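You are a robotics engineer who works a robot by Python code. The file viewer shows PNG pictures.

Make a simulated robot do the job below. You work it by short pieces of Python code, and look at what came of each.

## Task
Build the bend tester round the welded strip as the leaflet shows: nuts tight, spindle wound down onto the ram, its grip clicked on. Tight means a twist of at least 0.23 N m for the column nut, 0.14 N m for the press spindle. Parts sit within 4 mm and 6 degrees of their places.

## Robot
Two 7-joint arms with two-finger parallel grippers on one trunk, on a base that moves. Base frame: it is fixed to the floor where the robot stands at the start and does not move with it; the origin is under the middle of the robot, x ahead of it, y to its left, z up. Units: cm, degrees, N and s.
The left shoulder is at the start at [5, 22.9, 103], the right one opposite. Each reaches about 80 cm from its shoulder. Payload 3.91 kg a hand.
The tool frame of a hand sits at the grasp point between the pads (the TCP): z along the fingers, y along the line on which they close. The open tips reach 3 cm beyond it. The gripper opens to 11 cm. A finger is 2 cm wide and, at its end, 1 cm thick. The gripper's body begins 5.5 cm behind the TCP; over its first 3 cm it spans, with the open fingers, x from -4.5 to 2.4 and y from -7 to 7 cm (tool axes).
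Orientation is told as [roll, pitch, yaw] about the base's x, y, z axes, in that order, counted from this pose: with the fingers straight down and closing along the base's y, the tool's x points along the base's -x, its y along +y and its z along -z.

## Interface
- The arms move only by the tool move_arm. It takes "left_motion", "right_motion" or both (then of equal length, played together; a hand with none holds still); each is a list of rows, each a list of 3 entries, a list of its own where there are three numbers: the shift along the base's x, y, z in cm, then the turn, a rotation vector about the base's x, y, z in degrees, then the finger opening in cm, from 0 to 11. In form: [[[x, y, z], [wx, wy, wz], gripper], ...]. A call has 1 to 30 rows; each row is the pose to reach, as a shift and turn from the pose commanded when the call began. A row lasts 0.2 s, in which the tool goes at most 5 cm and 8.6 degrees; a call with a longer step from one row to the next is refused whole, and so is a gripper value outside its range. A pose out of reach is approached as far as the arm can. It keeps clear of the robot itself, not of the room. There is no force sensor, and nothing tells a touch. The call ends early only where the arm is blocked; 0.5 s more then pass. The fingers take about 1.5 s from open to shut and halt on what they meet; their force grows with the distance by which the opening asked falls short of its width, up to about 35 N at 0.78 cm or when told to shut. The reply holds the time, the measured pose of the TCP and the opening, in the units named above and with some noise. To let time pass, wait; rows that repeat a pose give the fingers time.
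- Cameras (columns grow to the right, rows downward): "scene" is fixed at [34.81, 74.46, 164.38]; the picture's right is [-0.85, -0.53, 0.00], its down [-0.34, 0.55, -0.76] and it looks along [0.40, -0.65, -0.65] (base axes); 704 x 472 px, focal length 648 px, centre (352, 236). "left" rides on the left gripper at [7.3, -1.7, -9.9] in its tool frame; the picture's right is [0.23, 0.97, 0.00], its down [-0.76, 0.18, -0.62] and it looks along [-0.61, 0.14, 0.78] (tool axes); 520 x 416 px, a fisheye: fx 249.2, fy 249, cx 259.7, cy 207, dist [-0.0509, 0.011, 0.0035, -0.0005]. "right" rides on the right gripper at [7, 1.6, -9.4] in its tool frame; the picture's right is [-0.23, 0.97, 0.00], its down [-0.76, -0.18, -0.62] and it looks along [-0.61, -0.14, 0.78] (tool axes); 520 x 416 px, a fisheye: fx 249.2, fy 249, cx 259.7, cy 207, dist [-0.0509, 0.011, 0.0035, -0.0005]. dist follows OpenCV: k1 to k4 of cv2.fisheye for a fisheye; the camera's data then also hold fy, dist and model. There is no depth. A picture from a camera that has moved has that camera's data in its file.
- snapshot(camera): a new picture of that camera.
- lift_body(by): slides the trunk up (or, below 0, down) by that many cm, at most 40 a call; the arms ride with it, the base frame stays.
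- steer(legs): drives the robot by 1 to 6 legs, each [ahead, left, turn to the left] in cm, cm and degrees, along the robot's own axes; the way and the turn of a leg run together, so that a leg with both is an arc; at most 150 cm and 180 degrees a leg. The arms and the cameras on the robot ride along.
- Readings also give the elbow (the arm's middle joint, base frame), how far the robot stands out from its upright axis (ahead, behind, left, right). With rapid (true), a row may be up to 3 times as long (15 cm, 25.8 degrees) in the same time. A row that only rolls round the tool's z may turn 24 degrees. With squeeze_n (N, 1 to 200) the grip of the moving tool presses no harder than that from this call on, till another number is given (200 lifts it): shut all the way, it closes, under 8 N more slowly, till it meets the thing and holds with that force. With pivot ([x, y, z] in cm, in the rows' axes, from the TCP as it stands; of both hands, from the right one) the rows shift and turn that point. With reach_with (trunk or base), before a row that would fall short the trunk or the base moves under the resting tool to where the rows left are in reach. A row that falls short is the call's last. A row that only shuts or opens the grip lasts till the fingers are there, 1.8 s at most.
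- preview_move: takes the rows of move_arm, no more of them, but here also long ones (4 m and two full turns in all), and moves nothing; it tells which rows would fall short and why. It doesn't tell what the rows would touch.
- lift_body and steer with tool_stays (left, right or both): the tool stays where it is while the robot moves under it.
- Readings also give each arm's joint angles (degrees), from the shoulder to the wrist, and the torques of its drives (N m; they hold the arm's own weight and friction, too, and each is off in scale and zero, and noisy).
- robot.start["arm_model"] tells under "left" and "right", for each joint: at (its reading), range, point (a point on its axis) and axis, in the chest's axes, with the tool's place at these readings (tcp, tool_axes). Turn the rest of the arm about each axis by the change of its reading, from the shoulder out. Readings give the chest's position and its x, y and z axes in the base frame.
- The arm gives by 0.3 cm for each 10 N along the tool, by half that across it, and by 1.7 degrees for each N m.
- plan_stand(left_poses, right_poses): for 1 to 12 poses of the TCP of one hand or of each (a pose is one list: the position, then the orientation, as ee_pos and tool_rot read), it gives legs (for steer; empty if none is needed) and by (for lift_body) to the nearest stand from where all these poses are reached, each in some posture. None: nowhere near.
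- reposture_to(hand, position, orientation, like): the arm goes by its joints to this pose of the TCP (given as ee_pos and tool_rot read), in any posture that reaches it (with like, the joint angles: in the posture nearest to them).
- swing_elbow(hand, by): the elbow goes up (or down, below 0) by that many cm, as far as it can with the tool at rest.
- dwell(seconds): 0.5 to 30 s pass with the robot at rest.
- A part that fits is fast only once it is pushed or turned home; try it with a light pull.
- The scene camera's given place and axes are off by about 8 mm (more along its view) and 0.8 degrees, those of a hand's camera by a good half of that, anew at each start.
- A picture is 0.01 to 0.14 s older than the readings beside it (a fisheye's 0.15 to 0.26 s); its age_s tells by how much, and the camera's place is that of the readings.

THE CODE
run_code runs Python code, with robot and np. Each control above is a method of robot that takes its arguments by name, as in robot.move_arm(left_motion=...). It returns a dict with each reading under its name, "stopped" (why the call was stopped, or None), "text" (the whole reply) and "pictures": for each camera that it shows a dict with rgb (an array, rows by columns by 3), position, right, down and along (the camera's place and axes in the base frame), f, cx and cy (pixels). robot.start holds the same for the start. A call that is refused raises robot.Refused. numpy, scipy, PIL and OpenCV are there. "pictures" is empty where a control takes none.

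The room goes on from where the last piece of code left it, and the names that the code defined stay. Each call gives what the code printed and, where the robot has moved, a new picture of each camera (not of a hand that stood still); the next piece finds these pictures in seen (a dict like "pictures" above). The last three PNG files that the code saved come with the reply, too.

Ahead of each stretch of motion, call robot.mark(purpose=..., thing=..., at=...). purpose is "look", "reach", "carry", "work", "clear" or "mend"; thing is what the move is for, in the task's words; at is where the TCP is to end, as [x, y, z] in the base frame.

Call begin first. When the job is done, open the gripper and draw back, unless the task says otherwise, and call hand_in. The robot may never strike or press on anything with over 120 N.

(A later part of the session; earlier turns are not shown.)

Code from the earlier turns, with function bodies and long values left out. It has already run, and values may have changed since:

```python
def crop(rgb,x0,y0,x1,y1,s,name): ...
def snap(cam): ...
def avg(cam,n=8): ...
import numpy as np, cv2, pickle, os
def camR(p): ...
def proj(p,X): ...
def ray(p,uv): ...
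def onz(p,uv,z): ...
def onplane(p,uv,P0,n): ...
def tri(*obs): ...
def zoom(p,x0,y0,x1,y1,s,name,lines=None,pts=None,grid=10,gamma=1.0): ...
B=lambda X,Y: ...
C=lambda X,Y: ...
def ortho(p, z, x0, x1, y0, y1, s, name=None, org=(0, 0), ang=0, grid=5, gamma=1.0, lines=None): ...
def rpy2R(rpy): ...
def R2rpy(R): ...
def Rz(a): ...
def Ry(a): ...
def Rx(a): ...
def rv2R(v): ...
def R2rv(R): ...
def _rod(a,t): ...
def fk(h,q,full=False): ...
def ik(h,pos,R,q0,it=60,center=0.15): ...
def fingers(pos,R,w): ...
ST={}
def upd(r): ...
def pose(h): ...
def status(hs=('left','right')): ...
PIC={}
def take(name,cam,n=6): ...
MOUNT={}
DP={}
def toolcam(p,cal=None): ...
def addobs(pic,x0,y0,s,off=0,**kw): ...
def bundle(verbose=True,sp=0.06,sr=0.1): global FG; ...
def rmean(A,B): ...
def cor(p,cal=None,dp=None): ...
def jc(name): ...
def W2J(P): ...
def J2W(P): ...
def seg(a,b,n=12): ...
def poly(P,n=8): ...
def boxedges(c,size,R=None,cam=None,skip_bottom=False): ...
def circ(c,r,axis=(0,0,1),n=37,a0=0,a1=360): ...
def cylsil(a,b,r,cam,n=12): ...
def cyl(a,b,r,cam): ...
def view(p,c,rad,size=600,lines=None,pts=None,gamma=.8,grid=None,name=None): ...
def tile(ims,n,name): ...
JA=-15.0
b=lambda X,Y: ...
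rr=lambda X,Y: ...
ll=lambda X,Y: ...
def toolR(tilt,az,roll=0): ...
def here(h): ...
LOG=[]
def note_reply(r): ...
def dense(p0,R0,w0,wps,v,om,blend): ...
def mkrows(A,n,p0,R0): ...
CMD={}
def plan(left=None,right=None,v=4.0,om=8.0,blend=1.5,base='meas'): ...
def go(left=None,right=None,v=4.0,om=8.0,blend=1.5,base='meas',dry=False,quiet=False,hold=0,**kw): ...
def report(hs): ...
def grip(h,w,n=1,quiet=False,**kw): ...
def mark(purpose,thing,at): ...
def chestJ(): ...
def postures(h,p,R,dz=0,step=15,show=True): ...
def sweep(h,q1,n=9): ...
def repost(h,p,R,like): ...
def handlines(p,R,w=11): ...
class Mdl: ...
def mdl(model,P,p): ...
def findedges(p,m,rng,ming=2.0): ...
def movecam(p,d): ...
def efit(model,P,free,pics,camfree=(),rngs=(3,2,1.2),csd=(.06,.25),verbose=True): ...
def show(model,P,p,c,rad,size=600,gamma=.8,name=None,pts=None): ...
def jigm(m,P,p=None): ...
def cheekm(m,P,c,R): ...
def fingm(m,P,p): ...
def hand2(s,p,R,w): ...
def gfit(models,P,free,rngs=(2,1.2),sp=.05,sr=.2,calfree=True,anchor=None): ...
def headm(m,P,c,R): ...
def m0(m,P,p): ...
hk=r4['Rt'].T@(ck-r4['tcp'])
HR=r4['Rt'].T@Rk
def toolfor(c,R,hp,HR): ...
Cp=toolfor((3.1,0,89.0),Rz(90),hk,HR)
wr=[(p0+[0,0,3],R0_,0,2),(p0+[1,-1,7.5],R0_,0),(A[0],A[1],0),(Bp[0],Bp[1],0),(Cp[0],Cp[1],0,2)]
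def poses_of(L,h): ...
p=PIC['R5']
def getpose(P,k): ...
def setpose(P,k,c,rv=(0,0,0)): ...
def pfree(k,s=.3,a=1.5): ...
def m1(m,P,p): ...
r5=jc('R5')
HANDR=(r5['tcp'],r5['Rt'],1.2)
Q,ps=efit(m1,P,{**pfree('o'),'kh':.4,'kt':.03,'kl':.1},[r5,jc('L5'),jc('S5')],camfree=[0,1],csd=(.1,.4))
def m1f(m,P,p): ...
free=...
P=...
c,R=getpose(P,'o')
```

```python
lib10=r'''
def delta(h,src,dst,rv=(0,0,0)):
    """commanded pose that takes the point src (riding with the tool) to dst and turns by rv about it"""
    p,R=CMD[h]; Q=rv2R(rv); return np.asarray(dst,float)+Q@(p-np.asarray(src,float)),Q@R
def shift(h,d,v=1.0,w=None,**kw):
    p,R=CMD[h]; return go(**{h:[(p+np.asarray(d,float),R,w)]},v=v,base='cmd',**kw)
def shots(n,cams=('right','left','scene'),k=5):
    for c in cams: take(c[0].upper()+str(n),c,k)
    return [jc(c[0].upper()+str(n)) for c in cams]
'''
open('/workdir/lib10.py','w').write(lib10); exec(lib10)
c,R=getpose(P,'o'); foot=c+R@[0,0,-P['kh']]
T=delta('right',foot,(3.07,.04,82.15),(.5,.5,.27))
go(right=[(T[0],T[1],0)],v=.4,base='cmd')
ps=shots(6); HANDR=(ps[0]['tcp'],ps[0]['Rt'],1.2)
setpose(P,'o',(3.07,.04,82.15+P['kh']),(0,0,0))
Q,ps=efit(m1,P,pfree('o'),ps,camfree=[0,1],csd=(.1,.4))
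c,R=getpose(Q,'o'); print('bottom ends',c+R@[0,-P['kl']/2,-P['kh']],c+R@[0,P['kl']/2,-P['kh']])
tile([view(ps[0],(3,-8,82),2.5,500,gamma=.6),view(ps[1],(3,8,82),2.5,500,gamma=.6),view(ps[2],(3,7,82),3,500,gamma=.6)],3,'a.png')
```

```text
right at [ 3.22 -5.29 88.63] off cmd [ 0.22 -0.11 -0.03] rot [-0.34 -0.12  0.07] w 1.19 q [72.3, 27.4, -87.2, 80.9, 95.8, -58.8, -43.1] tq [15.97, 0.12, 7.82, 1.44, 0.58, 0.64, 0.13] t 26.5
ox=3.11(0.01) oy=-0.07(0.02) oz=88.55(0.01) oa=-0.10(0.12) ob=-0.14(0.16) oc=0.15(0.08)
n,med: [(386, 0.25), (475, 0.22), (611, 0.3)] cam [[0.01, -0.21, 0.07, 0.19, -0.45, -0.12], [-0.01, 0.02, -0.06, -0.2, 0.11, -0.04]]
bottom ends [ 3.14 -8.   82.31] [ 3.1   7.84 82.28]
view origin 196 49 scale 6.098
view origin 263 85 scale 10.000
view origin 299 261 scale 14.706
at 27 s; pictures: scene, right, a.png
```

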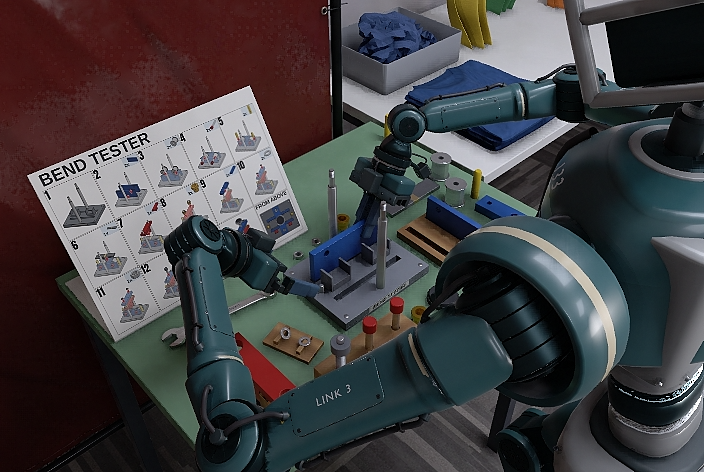

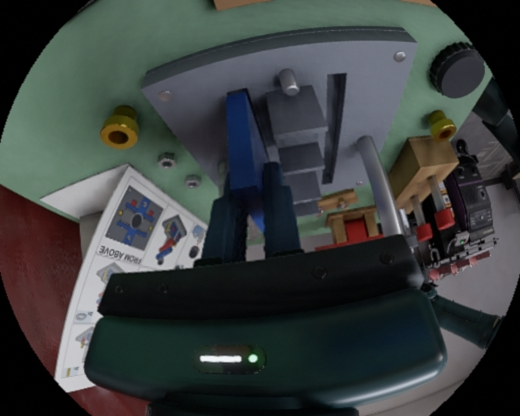

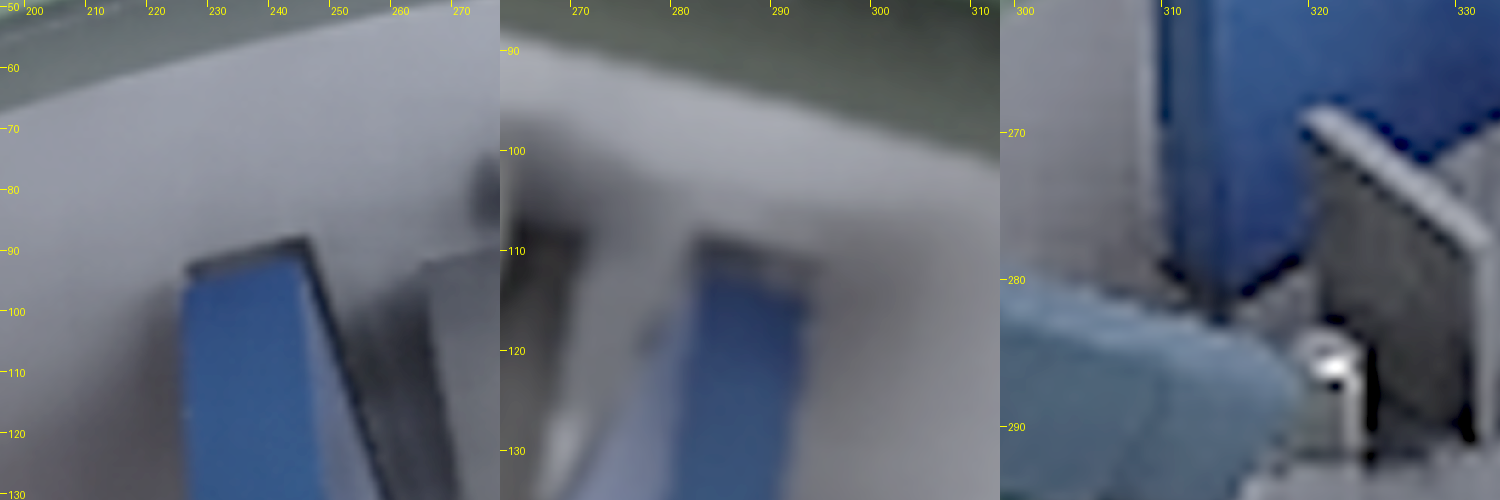

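```python
p,R=CMD['right']
go(right=[(p+[-.05,.12,-.25],R,0),(p+[-.05,.12,-.9],R,0)],v=.25,base='cmd',blend=1)
ps=shots(7); HANDR=(ps[0]['tcp'],ps[0]['Rt'],1.2)
def m1(m,P,p):
    jigm(m,P); c,R=getpose(P,'o'); R=R@Rz(90); m.box(c-R[:,2]*P['kh']/2,(P['kl'],P['kt'],P['kh']),R,bottom=False)
    if p['cam']!='right': m.hand(*HANDR)
setpose(P,'o',(3.07,.04,ps[0]['tcp'][2]-.22),(0,0,0))
Q,ps=efit(m1,P,pfree('o'),ps,camfree=[0,1],csd=(.1,.4))
c,R=getpose(Q,'o'); print('bottom ends',c+R@[0,-P['kl']/2,-P['kh']],c+R@[0,P['kl']/2,-P['kh']])
tile([view(ps[0],(3,-8,82),2.5,400,gamma=.6),view(ps[1],(3,8,82),2.5,400,gamma=.6),view(ps[2],(3,7,82),3,400,gamma=.6)],3,'a.png')
```

```text
right at [ 3.14 -5.31 87.83] off cmd [ 0.19 -0.25  0.07] rot [ 1.16 -0.28 -0.03] w 1.19 q [70.9, 27.5, -86.7, 80.4, 95.9, -57.4, -44.3] tq [13.02, 0.03, 5.05, 1.47, -0.02, 0.06, 0.11] t 27.9
ox=3.07(0.01) oy=0.08(0.03) oz=87.98(0.01) oa=1.48(0.14) ob=0.11(0.20) oc=0.36(0.09)
n,med: [(343, 0.22), (474, 0.24), (593, 0.27)] cam [[0.04, -0.11, 0.04, -0.08, 0.01, -0.02], [0.01, 0.02, -0.04, -0.24, 0.03, 0.08]]
bottom ends [ 3.11 -7.68 81.52] [ 3.01  8.16 81.93]
view origin 193 52 scale 4.651
view origin 264 85 scale 8.000
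view origin 299 261 scale 11.765
at 28 s; pictures: scene, right, a.png
```

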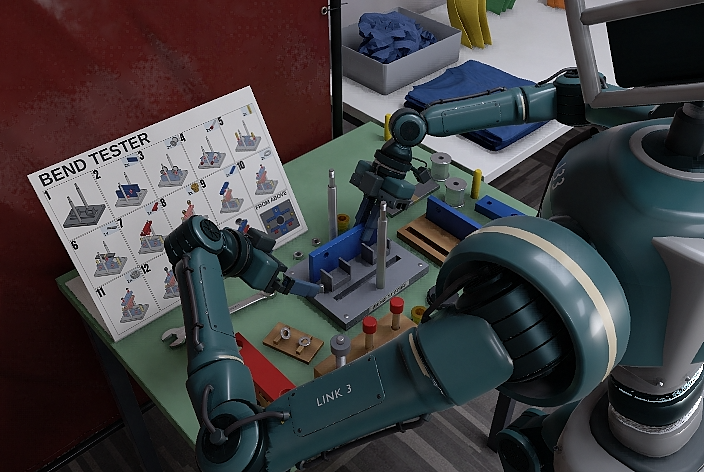

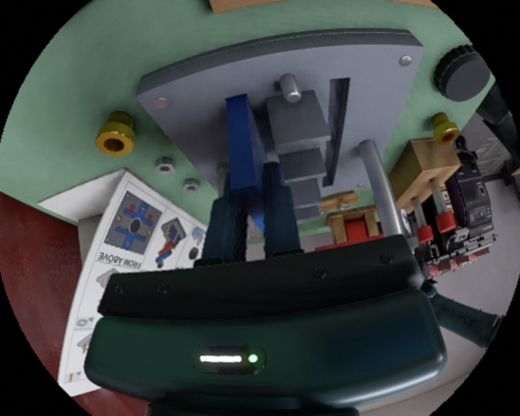

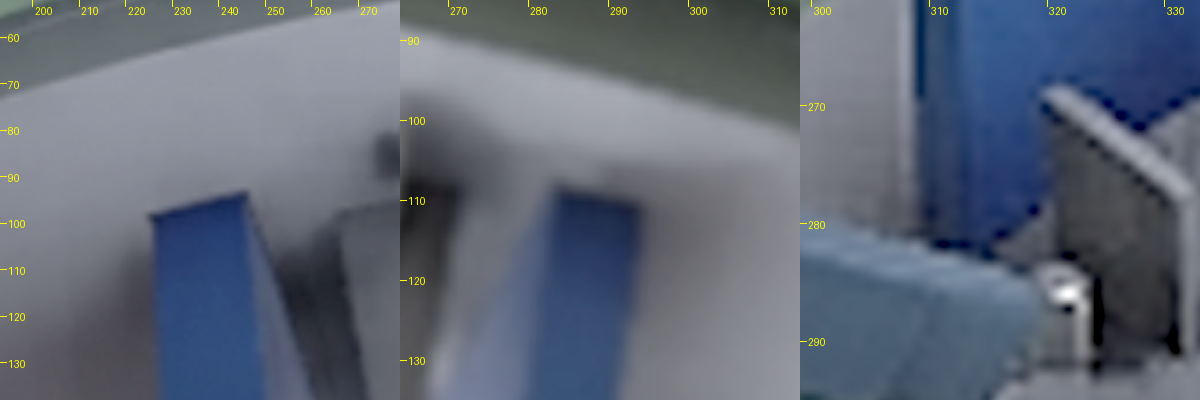

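```python
shift('right',(0.02,-.25,0),v=.15,blend=1)
def meas_cheek(n,x,model=m1):
    global HANDR
    ps=shots(n); HANDR=(ps[0]['tcp'],ps[0]['Rt'],ps[0]['w'])
    setpose(P,'o',(x,.04,ps[0]['tcp'][2]-.15),(.5,0,0))
    Q,ps=efit(model,P,pfree('o'),ps,camfree=[0,1],csd=(.1,.4))
    c,R=getpose(Q,'o'); print('bottom ends',c+R@[0,-P['kl']/2,-P['kh']],c+R@[0,P['kl']/2,-P['kh']]); return Q,ps
Q,ps=meas_cheek(8,3.07)
```

```text
right at [ 3.13 -5.38 87.8 ] off cmd [ 0.16 -0.06  0.04] rot [ 0.86 -0.2  -0.08] w 1.19 q [70.8, 27.7, -86.7, 80.3, 95.9, -57.7, -44.5] tq [13.42, 2.19, 5.63, 0.74, -0.06, -0.2, 0.03] t 28.9
ox=3.07(0.01) oy=-0.14(0.03) oz=87.90(0.01) oa=1.90(0.14) ob=0.20(0.20) oc=0.20(0.10)
n,med: [(345, 0.24), (484, 0.25), (588, 0.28)] cam [[-0.01, -0.04, 0.02, -0.1, -0.04, -0.03], [0.0, 0.03, -0.05, -0.2, 0.07, 0.06]]
bottom ends [ 3.08 -7.85 81.39] [ 3.02  7.98 81.91]
at 29 s; pictures: scene
```

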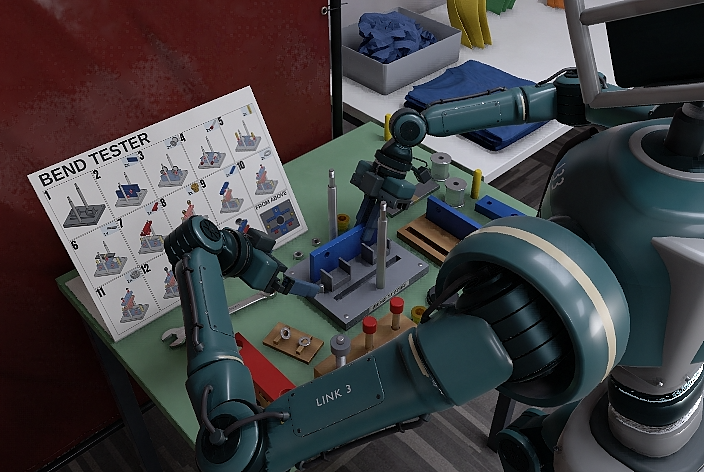

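```python
T=delta('right',(3.07,-7.9,81.4),(3.09,-8.1,81.4),(-1.0,0,0))
go(right=[(T[0],T[1],0)],v=.15,om=.5,base='cmd',blend=1)
Q,ps=meas_cheek(9,3.07)
tile([view(ps[0],(3,-8,82),2.5,400,gamma=.6),view(ps[1],(3,8,82),2.5,400,gamma=.6),view(ps[2],(3,7,82),3,400,gamma=.6)],3,'a.png')
```

```text
right at [ 3.17 -5.45 87.48] off cmd [ 0.18 -0.05 -0.24] rot [ 0.66 -0.03  0.02] w 1.19 q [71.1, 27.1, -87.3, 79.9, 95.3, -58.2, -43.8] tq [14.68, 3.28, 6.15, -0.13, -0.34, -0.49, -0.16] t 29.7
ox=3.08(0.01) oy=-0.09(0.04) oz=87.52(0.02) oa=0.98(0.15) ob=0.23(0.22) oc=0.20(0.10)
n,med: [(329, 0.23), (482, 0.24), (583, 0.28)] cam [[-0.05, -0.09, -0.01, 0.22, -0.09, -0.19], [0.04, 0.02, -0.04, -0.18, 0.06, 0.04]]
bottom ends [ 3.08 -7.9  81.13] [ 3.03  7.94 81.4 ]
view origin 193 58 scale 4.545
view origin 263 85 scale 8.000
view origin 299 261 scale 11.765
at 30 s; pictures: scene, a.png
```

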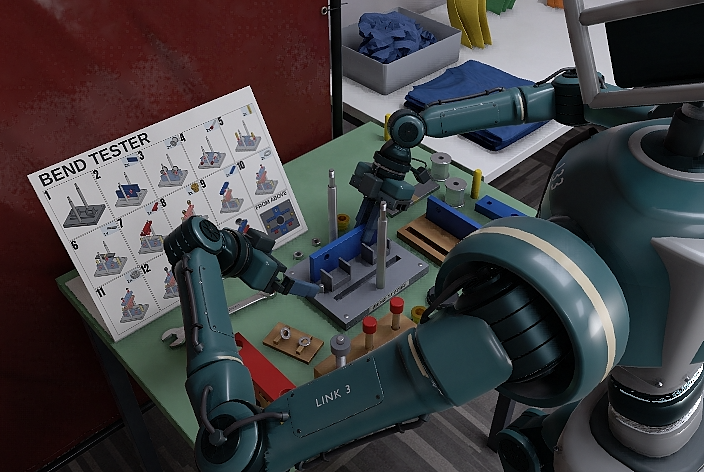

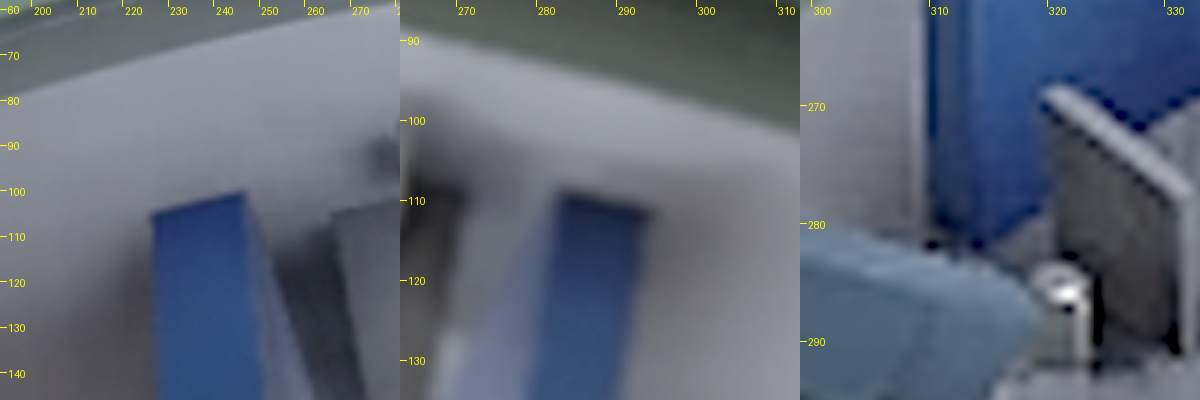

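```python
mark('work','first blue cheek',CMD['right'][0]-[0,0,.6])
T=delta('right',(3.07,0,81.27),(3.07,.1,80.25),(-1.2,0,0))
go(right=[(T[0],T[1],0)],v=.3,om=.5,base='cmd',blend=1,hold=1)
Q,ps=meas_cheek(10,3.07)
```

```text
right at [ 3.15 -5.29 86.85] off cmd [ 0.16 -0.12  0.04] rot [ 0.76 -0.21  0.03] w 1.19 q [71.0, 26.3, -87.9, 79.3, 94.2, -58.2, -43.4] tq [13.32, 2.43, 5.02, 0.21, -0.26, -0.44, 0.05] t 31.0
ox=3.07(0.01) oy=0.00(0.04) oz=86.79(0.02) oa=-0.16(0.16) ob=0.15(0.25) oc=0.23(0.10)
n,med: [(301, 0.21), (499, 0.26), (591, 0.29)] cam [[0.0, -0.07, -0.01, -0.02, -0.06, -0.02], [0.02, 0.05, -0.02, -0.2, 0.05, 0.17]]
bottom ends [ 3.09 -7.94 80.55] [ 3.02  7.9  80.51]
at 31 s; pictures: scene, right
```

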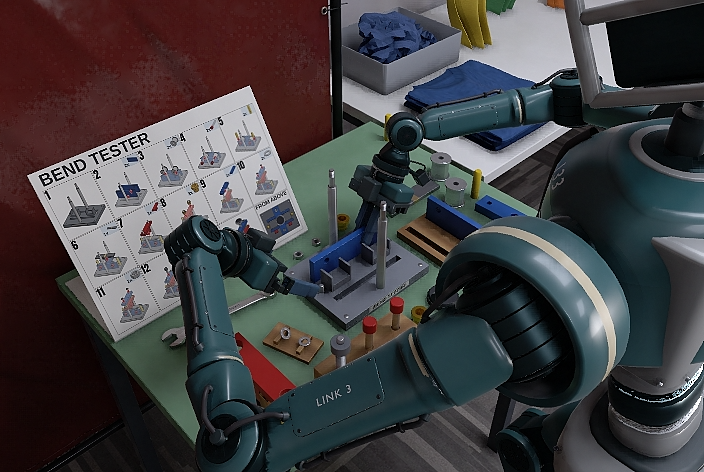

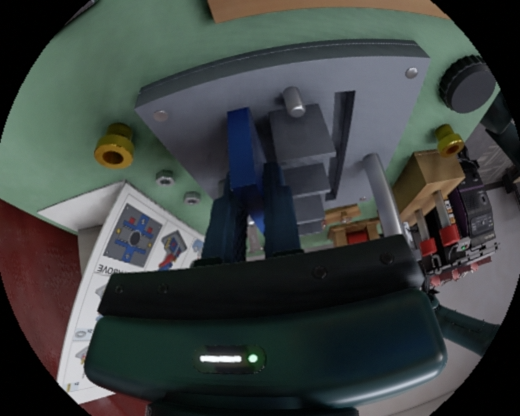

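```python
lib11=r'''
def force(h,tq0):
    """force and moment on the tool (jig frame), from the change of the drive torques"""
    c,Rc_=chestJ(); p,R,Pp,A=fk(h,ST[h+'_joint angles'],True); Jt=np.c_[np.cross(A,(p-Pp)/100),A]
    d=np.array(ST[h+'_joint torques'])-tq0; w=1/np.array([.8,.8,.4,.4,.15,.15,.1])
    x=np.linalg.lstsq(np.vstack([Jt*w[:,None],np.diag([.01,.01,.01,1,1,1])]),np.r_[-d*w,np.zeros(6)],rcond=None)[0]
    return np.r_[Rc_@x[:3],Rc_@x[3:]]
def tq(h): return np.array(ST[h+'_joint torques'])
'''
open('/workdir/lib11.py','w').write(lib11); exec(lib11)
tq0=np.array([16.1,.6,7.95,1.55,.56,.68,.12]); print(force('right',tq0))
shift('right',(0,0,-.55),v=.3,blend=1,hold=1); print(force('right',tq0))
Q,ps=meas_cheek(11,3.07)
```

```text
[ 0.11  2.9   5.81  0.41 -0.03 -0.1 ]
right at [ 3.15 -5.29 86.85] off cmd [ 0.16 -0.12  0.59] rot [ 0.76 -0.21  0.13] w 1.19 q [70.9, 26.2, -87.8, 79.0, 94.2, -58.3, -43.5] tq [8.89, 2.13, 1.88, -1.41, -1.05, -0.41, -0.05] t 31.9
[-4.18 -0.23 17.61  0.41 -0.14 -0.27]
ox=3.07(0.01) oy=-0.00(0.04) oz=86.79(0.02) oa=-0.15(0.17) ob=0.10(0.25) oc=0.25(0.10)
n,med: [(311, 0.22), (493, 0.22), (586, 0.28)] cam [[0.02, -0.08, -0.01, -0.04, -0.02, -0.1], [0.09, 0.01, -0.02, -0.15, 0.09, 0.05]]
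bottom ends [ 3.1  -7.94 80.55] [ 3.03  7.9  80.51]
at 32 s; pictures: scene
```

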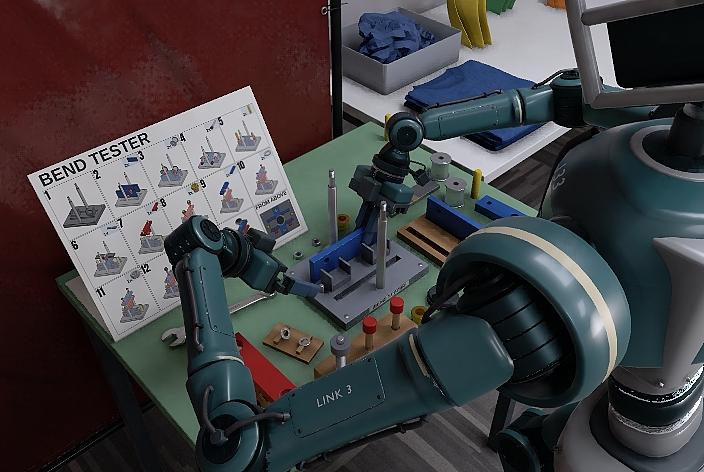

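```python
shift('right',(0,0,1.2),v=.5,blend=1,hold=1); print(force('right',tq0))
```

```text
right at [ 3.15 -5.24 87.22] off cmd [ 0.16 -0.07 -0.24] rot [ 0.16 -0.04 -0.08] w 1.19 q [71.3, 26.1, -87.8, 79.5, 93.8, -59.0, -42.5] tq [16.23, 2.33, 7.63, 0.54, 0.14, 0.04, -0.03] t 33.1
[-1.2   3.54 -0.43  0.17 -0.24 -0.3 ]
at 33 s; pictures: scene
```

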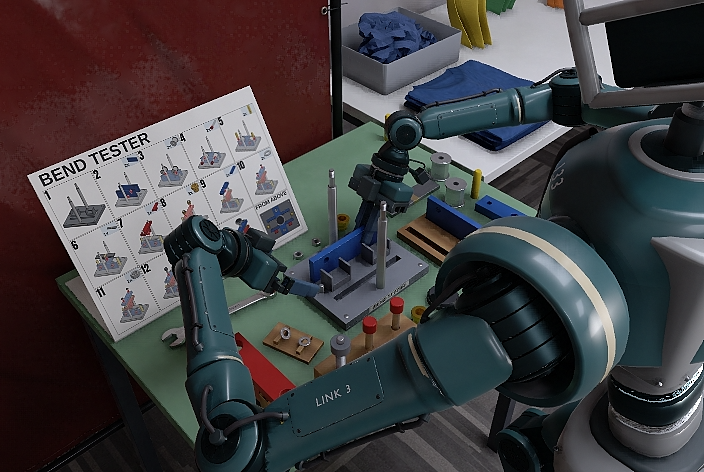

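```python
Q,ps=meas_cheek(12,3.07)
def cheekh(m,P,c,R,bottom=False):
    m.box(c-R[:,2]*P['kh']/2,(P['kl'],P['kt'],P['kh']),R,bottom=bottom)
    for s in(-1,1):
        for f in(-1,1): m.line(circ(c+R@[s*P['khy'],f*(P['kt']/2+.005),-P['khz']],P['khr'],R[:,1],17))
def rollm(m,P,c,ax):
    ax=np.asarray(ax,float); L=P['rl']/2
    m.cyl(c-ax*(L-P['rt']),c+ax*(L-P['rt']),P['rb'],cb=False)
    for s in(-1,1):
        m.cyl(c+s*ax*(L-P['rt']),c+s*ax*L,P['rf'],sil=False,ca=False); m.line(circ(c+s*ax*(L+.005),P['rh'],ax,13))
P.update(khy=5.05,khz=1.6,khr=.55,rl=4.4,rt=.3,rb=1.95,rf=2.2,rh=.55,rAx=2.35,rAy=-30.35,rBx=10.6,rBy=-35.3,rz=84.65)
def m2(m,P,p):
    for k in'12': cheekh(m,P,np.array([P['k%sx'%k],P['k%sy'%k],P['kz']]),Rz(P['k%sa'%k]))
    for k in'AB': rollm(m,P,np.array([P['r%sx'%k],P['r%sy'%k],P['rz']-P['rl']/2]),(0,0,1))
pics=[jc(k) for k in('S0','R1','R2','R3','L2')]
Q,_=efit(m2,P,{k:.3 for k in 'khy khz khr rl rb rf rh rAx rAy rBx rBy rz'.split()},pics,rngs=(3,2,1.2,1))
tile([show(m2,Q,pics[0],(3,-28,83),11,600),show(m2,Q,pics[2],(6,-32,83),7,600),show(m2,Q,pics[3],(-8,-21,85),5,600),show(m2,Q,pics[3],(4,-31,83),6,600)],2,'a.png')
```

```text
ox=3.08(0.01) oy=0.05(0.04) oz=86.88(0.02) oa=-0.40(0.16) ob=0.26(0.25) oc=0.10(0.10)
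n,med: [(307, 0.24), (493, 0.23), (585, 0.29)] cam [[0.03, -0.1, -0.2, 0.22, -0.12, -0.11], [0.01, 0.0, 0.02, -0.17, 0.03, 0.08]]
bottom ends [ 3.06 -7.91 80.68] [ 3.04  7.93 80.57]
khy=4.95(0.03) khz=1.34(0.03) khr=0.63(0.02) rl=4.15(0.04) rb=1.88(0.02) rf=2.31(0.02) rh=0.56(0.03) rAx=2.25(0.03) rAy=-30.36(0.03) rBx=10.59(0.04) rBy=-35.28(0.03) rz=84.57(0.02)
n,med: [(328, 0.21), (309, 0.22), (281, 0.17), (265, 0.22), (224, 0.32)] cam []
view origin 392 140 scale 5.660
view origin 140 107 scale 6.977
view origin 125 92 scale 4.918
view origin 121 161 scale 6.977
at 33 s; pictures: a.png
```

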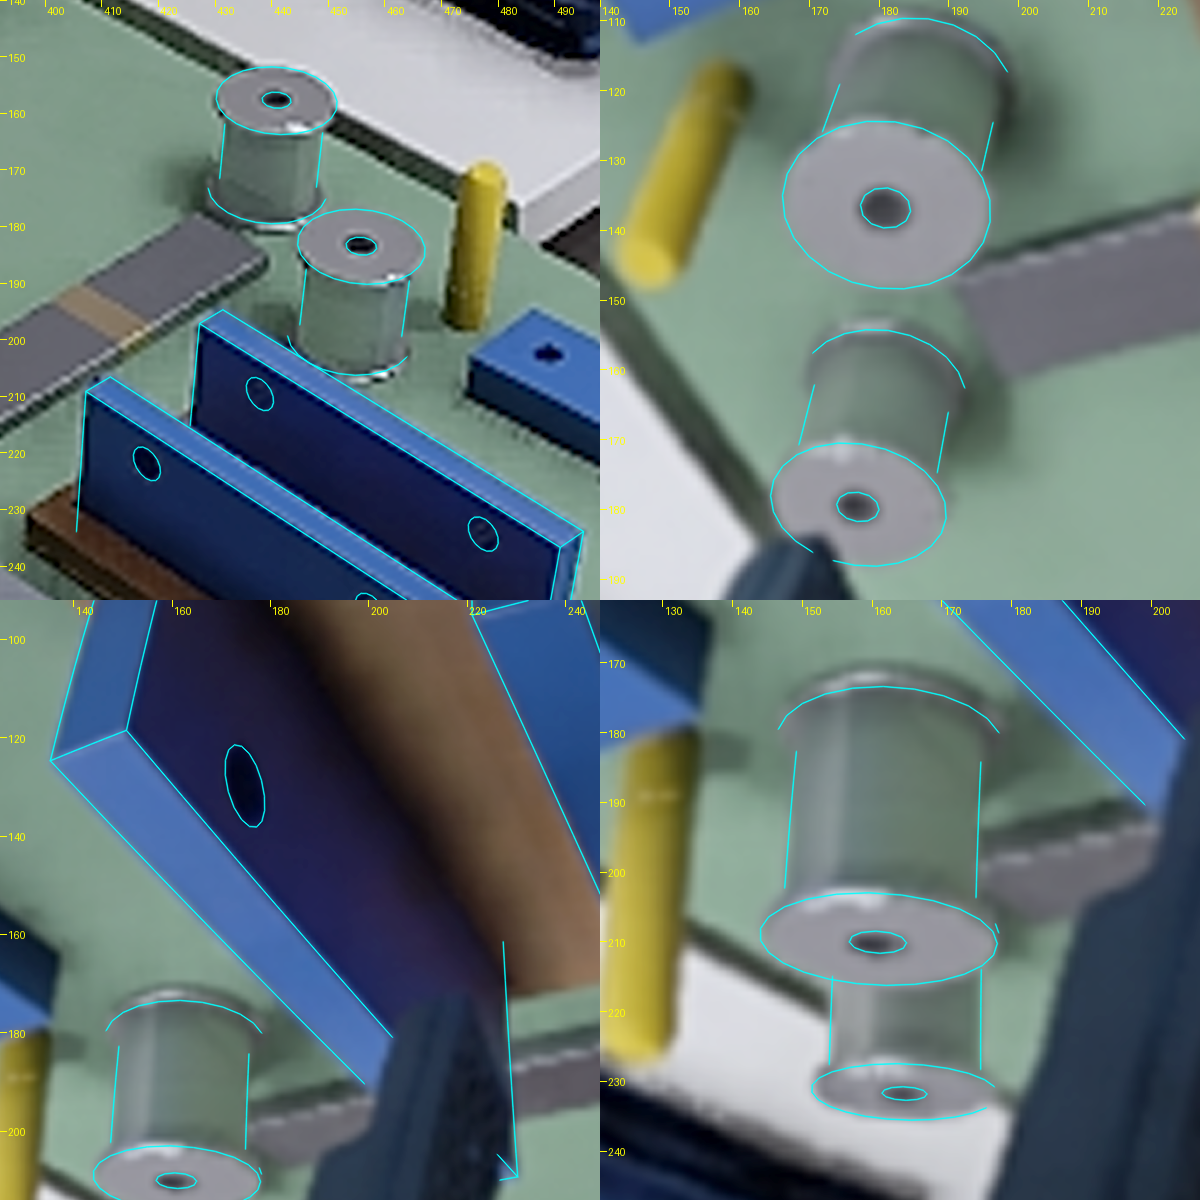

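```python
P.update({k:Q[k] for k in 'khy khz khr rl rb rf rh rAx rAy rBx rBy rz'.split()})
for L in LOG[-7:]:
    A=np.array(L['chest axes']).T; pf,Rf=fk('right',L['right_joint angles']); print(L['clock'],W2J(L['right_ee_pos']),W2J(np.array(L['chest position'])+A@pf),L['chest position'],L['right_joint torques'])
ims=[]
for n,y in(('R5',8),('L3',-8),('L2',-8)):
    p=jc(n); x=-3.13
    pts=[(x+.75,y*.9975+.04,81.9-d) for d in(0,.5,1,1.5)]
    ims.append(view(p,(x,y,81.5),2.2,500,pts=pts,gamma=.6))
p=jc('R5'); ims.append(view(p,(-3.1,-5,81.5),3,500,pts=[(-3.75,y,81.9-d) for d in(0,.5,1,1.5) for y in(-6,-4)],gamma=.6))
p=jc('R2'); ims.append(view(p,(-3.1,4,81.5),4,500,pts=[(-2.51,y,81.9-d) for d in(0,.5,1,1.5) for y in(6,)]+[(-3.1,8,81.9-d) for d in(0,.5,1,1.5)],gamma=.6))
p=jc('S0'); ims.append(view(p,(-3.1,-6,81.5),4,500,pts=[(-2.51,-7.94,81.9-d) for d in(0,.5,1,1.5)],gamma=.6))
tile(ims,3,'a.png')
```

```text
26.5 [ 3.22 -5.29 88.63] [ 3.22 -5.25 88.76] [33.96, 11.25, 118.27] [15.97, 0.12, 7.82, 1.44, 0.58, 0.64, 0.13]
27.9 [ 3.14 -5.31 87.83] [ 3.21 -5.17 88.09] [33.9, 11.23, 118.28] [13.02, 0.03, 5.05, 1.47, -0.02, 0.06, 0.11]
28.9 [ 3.13 -5.38 87.8 ] [ 3.22 -5.43 87.9 ] [33.93, 11.26, 118.27] [13.42, 2.19, 5.63, 0.74, -0.06, -0.2, 0.03]
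29.7 [ 3.17 -5.45 87.48] [ 3.11 -5.38 87.39] [33.85, 11.28, 118.04] [14.68, 3.28, 6.15, -0.13, -0.34, -0.49, -0.16]
31.0 [ 3.15 -5.29 86.85] [ 3.11 -5.26 86.81] [33.82, 11.24, 118.05] [13.32, 2.43, 5.02, 0.21, -0.26, -0.44, 0.05]
31.9 [ 3.15 -5.29 86.85] [ 3.11 -5.3  86.91] [33.71, 11.26, 118.17] [8.89, 2.13, 1.88, -1.41, -1.05, -0.41, -0.05]
33.1 [ 3.15 -5.24 87.22] [ 3.03 -5.27 86.94] [33.81, 11.17, 117.97] [16.23, 2.33, 7.63, 0.54, 0.14, 0.04, -0.03]
view origin 308 161 scale 13.158
view origin 210 131 scale 17.857
view origin 223 83 scale 20.833
view origin 293 59 scale 6.098
view origin 372 31 scale 10.000
view origin 369 241 scale 11.364
at 33 s; pictures: a.png
```

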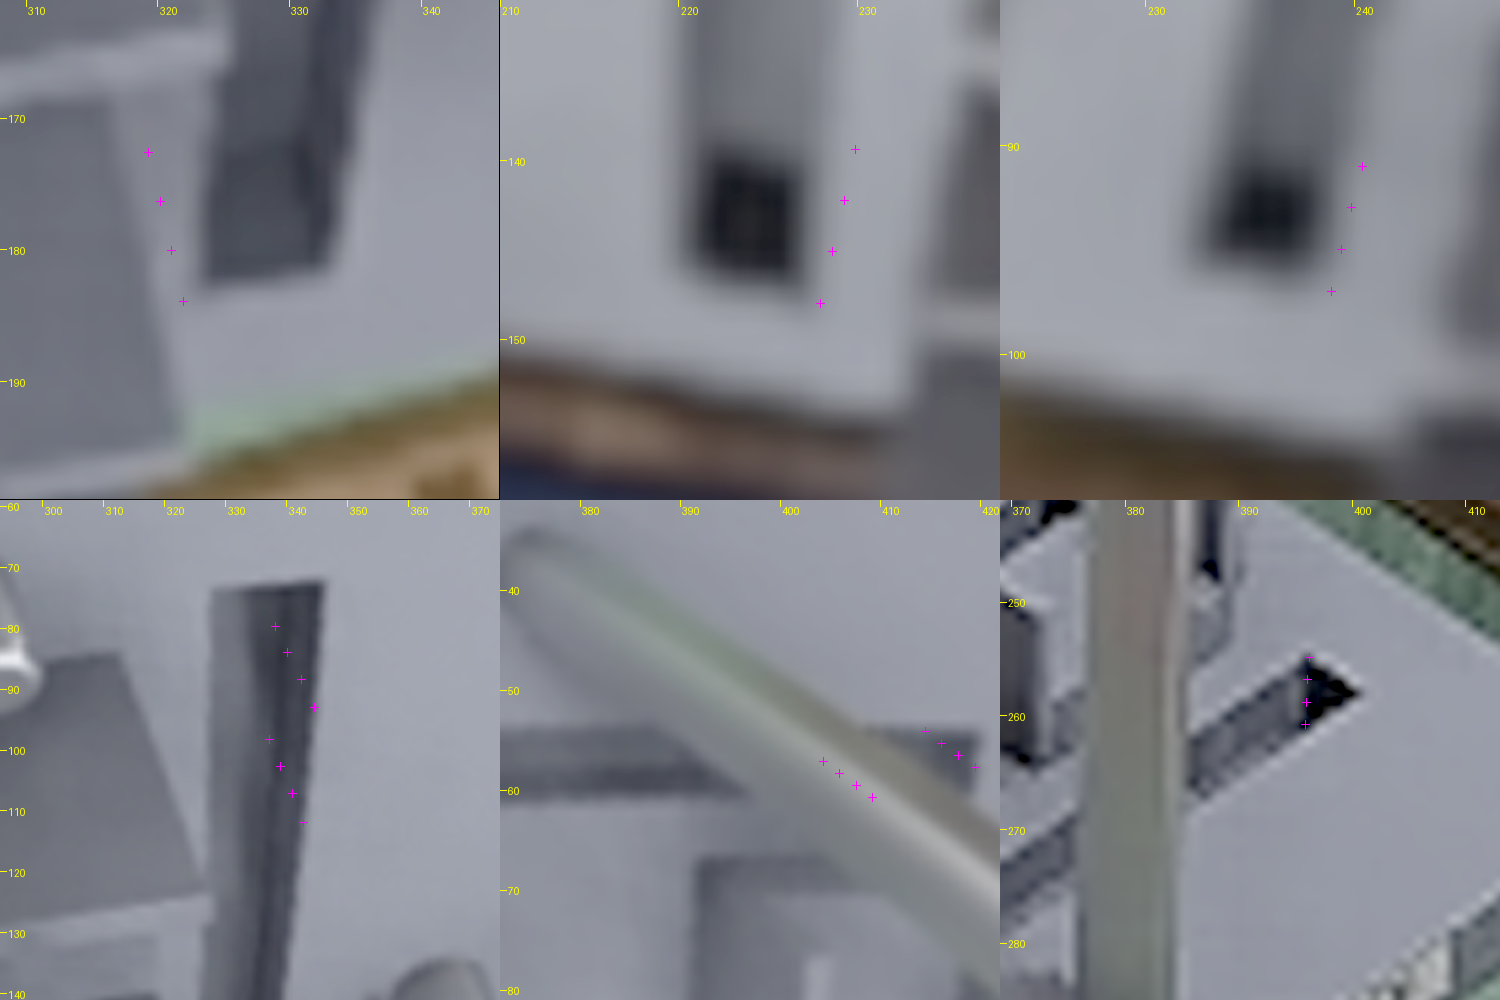

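```python
shift('right',(0,0,.35),v=.3,blend=1,hold=1); print(force('right',tq0))
Q,ps=meas_cheek(13,3.07); print(ps[0]['tcp'])
```

```text
right at [ 3.04 -5.17 87.58] off cmd [ 0.05 -0.01 -0.23] rot [ 0.36 -0.12 -0.12] w 1.19 q [71.5, 26.4, -87.6, 80.1, 93.7, -59.1, -42.1] tq [16.72, 2.86, 7.14, 1.13, 0.12, -0.25, 0.01] t 33.9
[ 2.33  5.2  -1.67  0.28  0.19 -0.03]
ox=3.07(0.01) oy=0.04(0.04) oz=87.24(0.02) oa=-0.48(0.16) ob=0.17(0.22) oc=0.11(0.10)
n,med: [(307, 0.23), (467, 0.21), (586, 0.28)] cam [[0.1, -0.13, -0.17, 0.05, -0.05, -0.03], [-0.01, -0.01, 0.03, -0.21, 0.0, 0.09]]
bottom ends [ 3.07 -7.93 81.05] [ 3.04  7.91 80.92]
[ 3.09 -5.35 87.37]
at 34 s; pictures: scene, right
```

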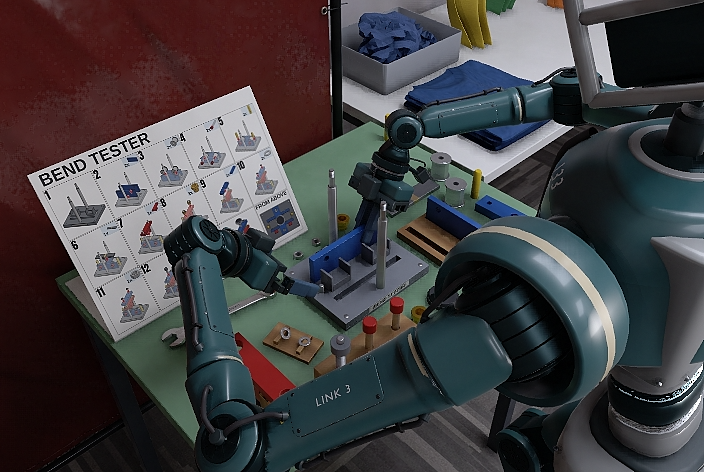

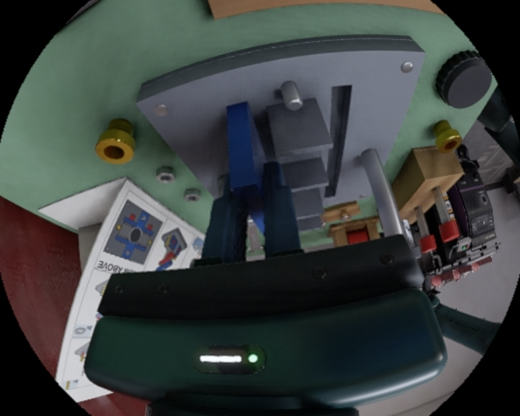

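```python
shift('right',(0.05,0,-2.35),v=.5,blend=1,hold=2); print(force('right',tq0))
Q,ps=meas_cheek(14,3.07); print(ps[0]['tcp'])
```

```text
right at [ 3.17 -5.11 86.92] off cmd [0.13 0.06 1.46] rot [ 0.56 -0.12 -0.02] w 1.19 q [71.2, 25.9, -88.5, 78.6, 94.8, -58.0, -43.6] tq [5.38, 2.66, -1.69, -2.33, -1.85, -0.16, -0.1] t 35.6
[-4.4  -1.53 28.57  0.12  0.53  0.04]
ox=3.06(0.01) oy=-0.00(0.04) oz=86.79(0.02) oa=-0.15(0.17) ob=0.01(0.24) oc=0.10(0.10)
n,med: [(326, 0.23), (562, 0.2), (580, 0.29)] cam [[-0.04, -0.13, -0.01, 0.01, -0.07, -0.14], [-0.0, 0.0, -0.0, -0.2, 0.05, -0.02]]
bottom ends [ 3.07 -7.94 80.55] [ 3.05  7.9  80.51]
[ 3.09 -5.38 86.88]
at 36 s; pictures: scene, right
```

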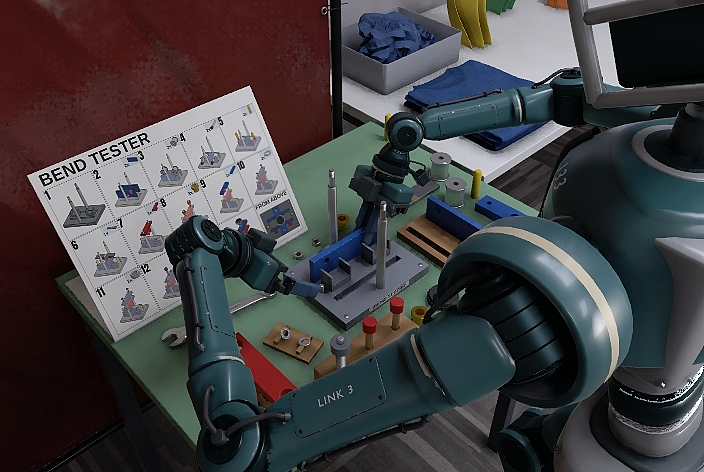

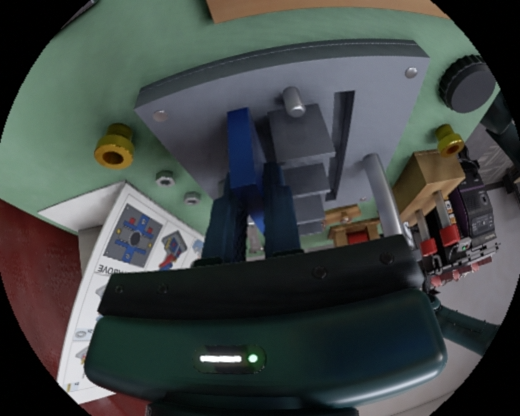

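```python
shift('right',(0,0,2.3),v=.6,blend=1,hold=1); print(force('right',tq0),ST['chest position'],ST['robot x, y, heading'])
Q,ps=meas_cheek(15,3.07); print(ps[0]['tcp'])
```

```text
right at [ 3.25 -5.32 87.46] off cmd [ 0.21 -0.16 -0.3 ] rot [0.16 0.05 0.07] w 1.19 q [72.0, 26.1, -88.2, 79.6, 94.4, -59.1, -42.5] tq [16.85, 2.39, 7.58, 0.58, -0.01, 0.11, 0.05] t 36.9
[-0.73  3.34 -0.85  0.35 -0.01 -0.09] [33.92, 11.17, 118.22] [33.68, 11.22, -14.6]
ox=3.12(0.01) oy=0.02(0.04) oz=87.14(0.02) oa=-0.11(0.19) ob=0.48(0.26) oc=0.15(0.10)
n,med: [(317, 0.24), (488, 0.24), (591, 0.29)] cam [[0.02, -0.02, -0.3, 0.12, -0.06, -0.13], [-0.02, 0.05, -0.0, -0.23, 0.07, 0.01]]
bottom ends [ 3.08 -7.91 80.9 ] [ 3.04  7.93 80.87]
[ 3.13 -5.35 87.2 ]
at 37 s; pictures: scene, right
```

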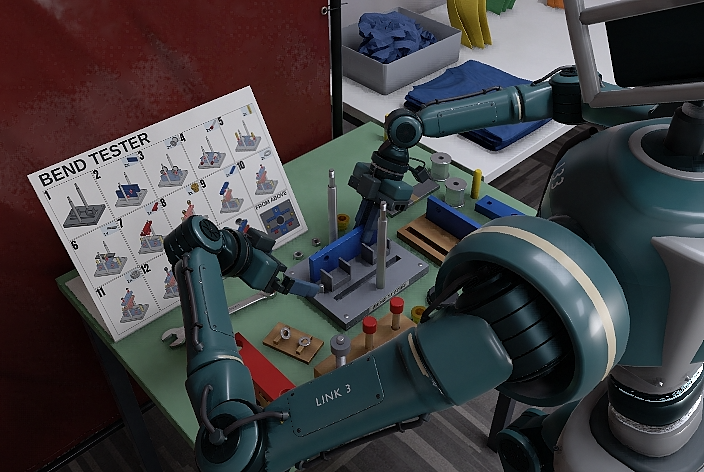

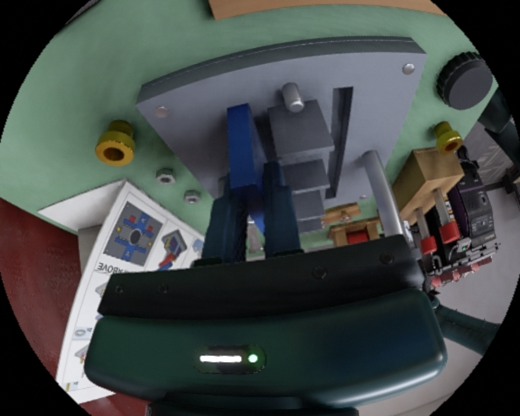

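```python
mark('carry','first blue cheek',CMD['right'][0]-[0,0,1.05])
shift('right',(0,0,-1.05),v=.6,blend=1,quiet=True)
mark('clear','first blue cheek',(3,-9,93))
grip('right',1.75,quiet=True)
p,R=CMD['right']
Rk=Rz(P['k2a']); ck=np.array([P['k2x'],P['k2y'],P['kz']])
Rc=toolR(30,P['k2a']); G=ck+Rk@[-4.3,0,-2.2]-3*Rc[:,2]; print(G)
mark('reach','second blue cheek',G)
go(right=[(p-2*R[:,2],R,1.75,1.5),(p-7*R[:,2],R,2.5),((0,-16,95),toolR(30,60),3.4),(G+[0,0,6],Rc,3.4),(G+[0,0,3.6],Rc,3.4,2)],base='cmd')
take('R16','right'); take('L16','left'); take('S16','scene')
def m3(m,P,p):
    jigm(m,P); cheekh(m,P,np.array([P['k2x'],P['k2y'],P['kz']]),Rz(P['k2a'])); m.box((-6.4,-18,80.9),(18,10,1.2),Rz(-1.7),False)
    c,R=getpose(P,'o'); cheekh(m,P,c,R@Rz(90)); headm(m,P,np.array([P['hx'],P['hy'],P['hz']]),Rz(P['ha']))
setpose(P,'o',(3.07,0,86.79))
Q,ps=efit(m3,P,pfree('o',.1,.5),[jc('R16'),jc('L16'),jc('S16')],camfree=[0,1],csd=(.12,.4)); print(ps[0]['tcp']-CMD['right'][0],R2rv(ps[0]['Rt']@Rc.T))
```

```text
[-12.24 -20.77  87.02]
right at [-11.92 -20.94  90.48] off cmd [ 0.31 -0.18 -0.14] rot [-0.17  0.1   0.11] w 3.39 q [65.8, 56.7, -92.7, 140.6, 33.8, -85.0, 89.1] tq [8.52, 3.0, 4.88, 1.94, -0.39, 0.13, 0.06] t 42.4
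ox=3.07(0.02) oy=0.02(0.02) oz=86.77(0.02) oa=0.04(0.13) ob=-0.12(0.28) oc=0.28(0.11)
n,med: [(687, 0.22), (604, 0.24), (765, 0.24)] cam [[0.03, 0.09, 0.03, 0.11, 0.11, -0.08], [-0.01, 0.03, -0.05, -0.14, -0.02, 0.05]]
[ 0.28 -0.09 -0.07] [-0.16  0.23  0.03]
at 42 s; pictures: scene, right
```

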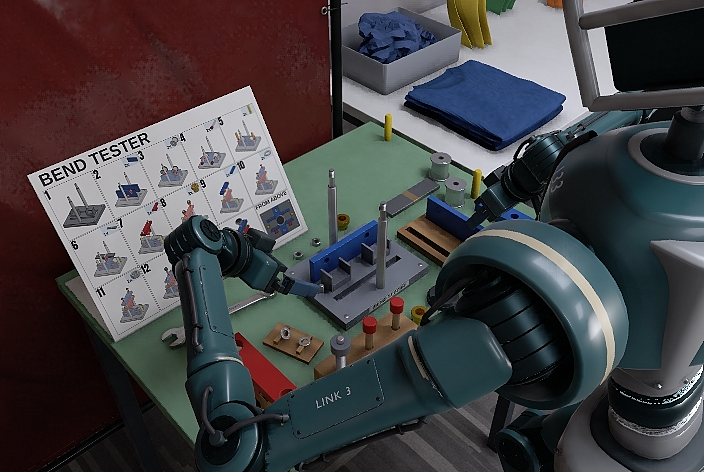

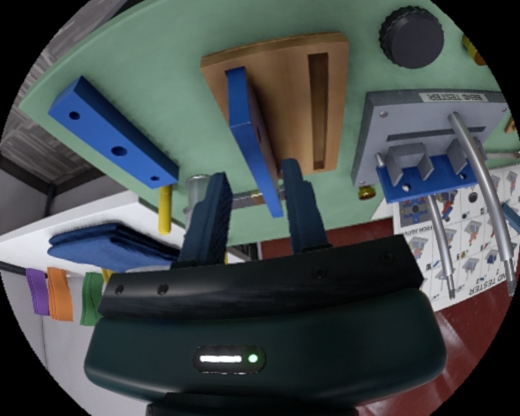

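```python
go(right=[(G-[.2,-.09,0],Rc,3.0)],v=1.6,base='cmd',quiet=True)
grip('right',0)
take('R17','right',4)
Q2,(r17,)=efit(m3,Q,{},[jc('R17')],camfree=[0],csd=(.15,.4)); print(r17['tcp'],CMD['right'][0])
hk=r17['Rt'].T@(ck-r17['tcp']); HR=r17['Rt'].T@Rk
p0,R0_=CMD['right']; Rf=Rx(2.0)@Rz(90)
A=toolfor((-3.13,-15,93.5),Rz(90),hk,HR); Bp=toolfor((-3.13,-4,91.5),Rf,hk,HR); Cp=toolfor((-3.13-.15,0.35,88.95),Rf,hk,HR)
mark('carry','second blue cheek',Cp[0]-[0,0,2.2])
go(right=[(p0+[0,0,3],R0_,0,2),(p0+[1,0,6],R0_,0),(A[0],A[1],0),(Bp[0],Bp[1],0),(Cp[0],Cp[1],0,1.5)],base='cmd')
P['k1z']=86.78
def cheek1(m,P): cheekh(m,P,np.array([3.07,0.01,86.78]),Rz(90.15))
def m4(m,P,p):
    jigm(m,P); cheek1(m,P); c,R=getpose(P,'o'); cheekh(m,P,c,R@Rz(90),bottom=P.get('bot',True))
    if p['cam']!='right': m.hand(*HANDR)
def meas2(n,bot=True):
    global HANDR
    ps=shots(n); HANDR=(ps[0]['tcp'],ps[0]['Rt'],ps[0]['w']); P['bot']=bot
    setpose(P,'o',ps[0]['tcp']+ps[0]['Rt']@hk,R2rv(ps[0]['Rt']@HR@Rz(-90)))
    Q,ps=efit(m4,P,pfree('o'),ps,camfree=[0,1],csd=(.12,.4),rngs=(4,3,2,1.2))
    c,R=getpose(Q,'o'); print('bottom ends',c+R@[0,-P['kl']/2,-P['kh']],c+R@[0,P['kl']/2,-P['kh']]); return Q,ps
Q,ps=meas2(18)
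tile([show(m4,Q,ps[0],(-3,-7,84),5,500,.65),show(m4,Q,ps[1],(-3,7,84),5,500,.65),show(m4,Q,ps[2],(-3,0,85),10,500,.65)],3,'a.png')
```

```text
right at [-12.32 -20.81  86.84] off cmd [ 0.11 -0.13 -0.18] rot [-0.17  0.1   0.11] w 1.21 q [61.3, 55.5, -96.7, 137.1, 26.1, -81.5, 90.9] tq [8.25, 3.27, 4.81, 2.57, -0.58, 0.05, 0.09] t 44.4

n,med: [(619, 0.25)] cam [[-0.01, 0.01, -0.06, 0.09, 0.13, -0.03]]
[-12.33 -20.76  86.84] [-12.44 -20.68  87.02]
right at [-3.11 -5.67 88.74] off cmd [ 0.18 -0.12 -0.22] rot [-0.29 -0.27  0.1 ] w 1.21 q [75.4, 35.2, -94.2, 99.0, 91.5, -51.4, -31.2] tq [14.1, 1.16, 7.94, 1.39, 0.34, 0.89, 0.12] t 49.1
ox=-3.07(0.01) oy=0.00(0.03) oz=88.78(0.02) oa=1.36(0.13) ob=-0.82(0.18) oc=0.13(0.07)
n,med: [(288, 0.2), (547, 0.27), (498, 0.21)] cam [[0.02, -0.41, 0.09, -0.08, -0.09, -0.17], [0.06, 0.03, -0.06, -0.03, 0.09, -0.07]]
bottom ends [-2.97 -7.77 82.34] [-3.    8.07 82.72]
view origin 159 43 scale 3.012
view origin 172 67 scale 4.902
view origin 311 207 scale 4.386
at 49 s; pictures: scene, right, a.png
```

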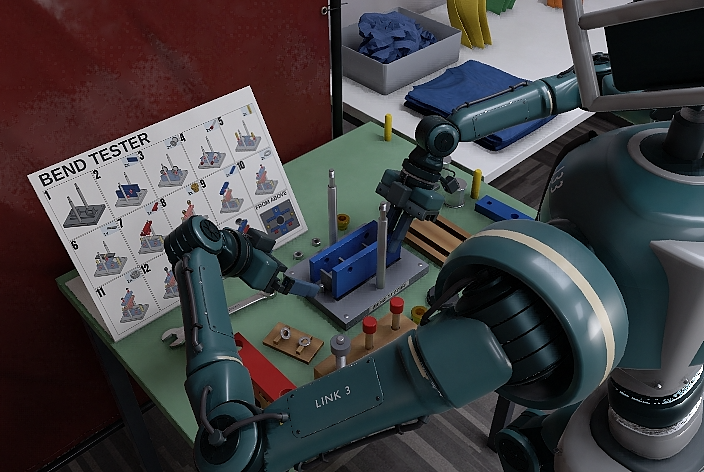

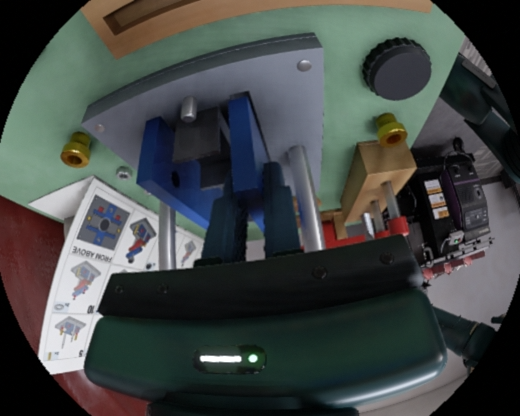

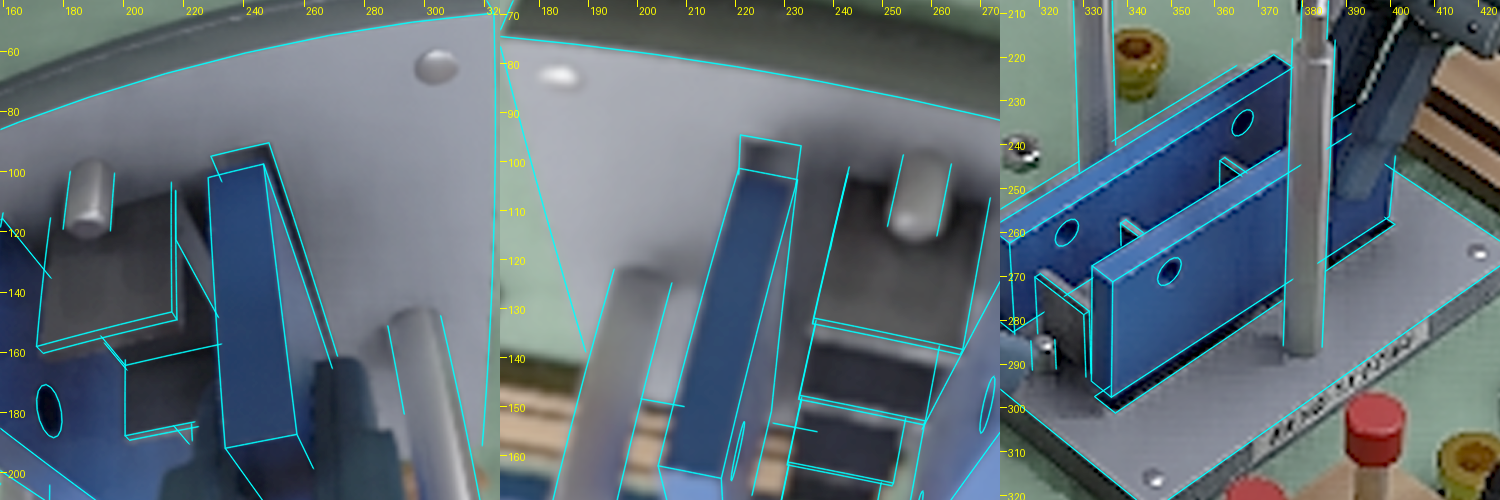

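```python
T1=delta('right',(-2.98,-7.77,82.34),(-3.16,-7.72,82.2),(0.3,.7,0))
T2=(T1[0]+[0,0,-.75],T1[1]); T3=(T2[0]+[0,-.42,-.05],T1[1])
go(right=[(T1[0],T1[1],0),(T2[0],T2[1],0),(T3[0],T3[1],0)],v=.22,om=.6,base='cmd',blend=1); print(force('right',np.array([14.1,1.16,7.94,1.39,.34,.89,.12])))
Q,ps=meas2(19,False)
```

```text
right at [-3.28 -5.89 88.31] off cmd [0.1  0.06 0.27] rot [ 0.3  -0.2   0.17] w 1.21 q [75.2, 35.5, -95.1, 98.2, 93.5, -50.2, -33.1] tq [10.14, 2.9, 3.84, 0.06, -0.25, -0.35, 0.02] t 51.0
[ 0.36  3.15  9.45 -0.05  0.02 -0.11]
ox=-3.24(0.01) oy=-0.09(0.02) oz=88.49(0.02) oa=2.08(0.12) ob=0.17(0.19) oc=0.09(0.07)
n,med: [(278, 0.26), (543, 0.26), (489, 0.19)] cam [[0.11, 0.04, 0.07, 0.04, 0.01, -0.02], [0.05, 0.06, -0.07, -0.02, 0.11, -0.08]]
bottom ends [-3.25 -7.77 81.95] [-3.27  8.06 82.53]
at 51 s; pictures: scene, right
```

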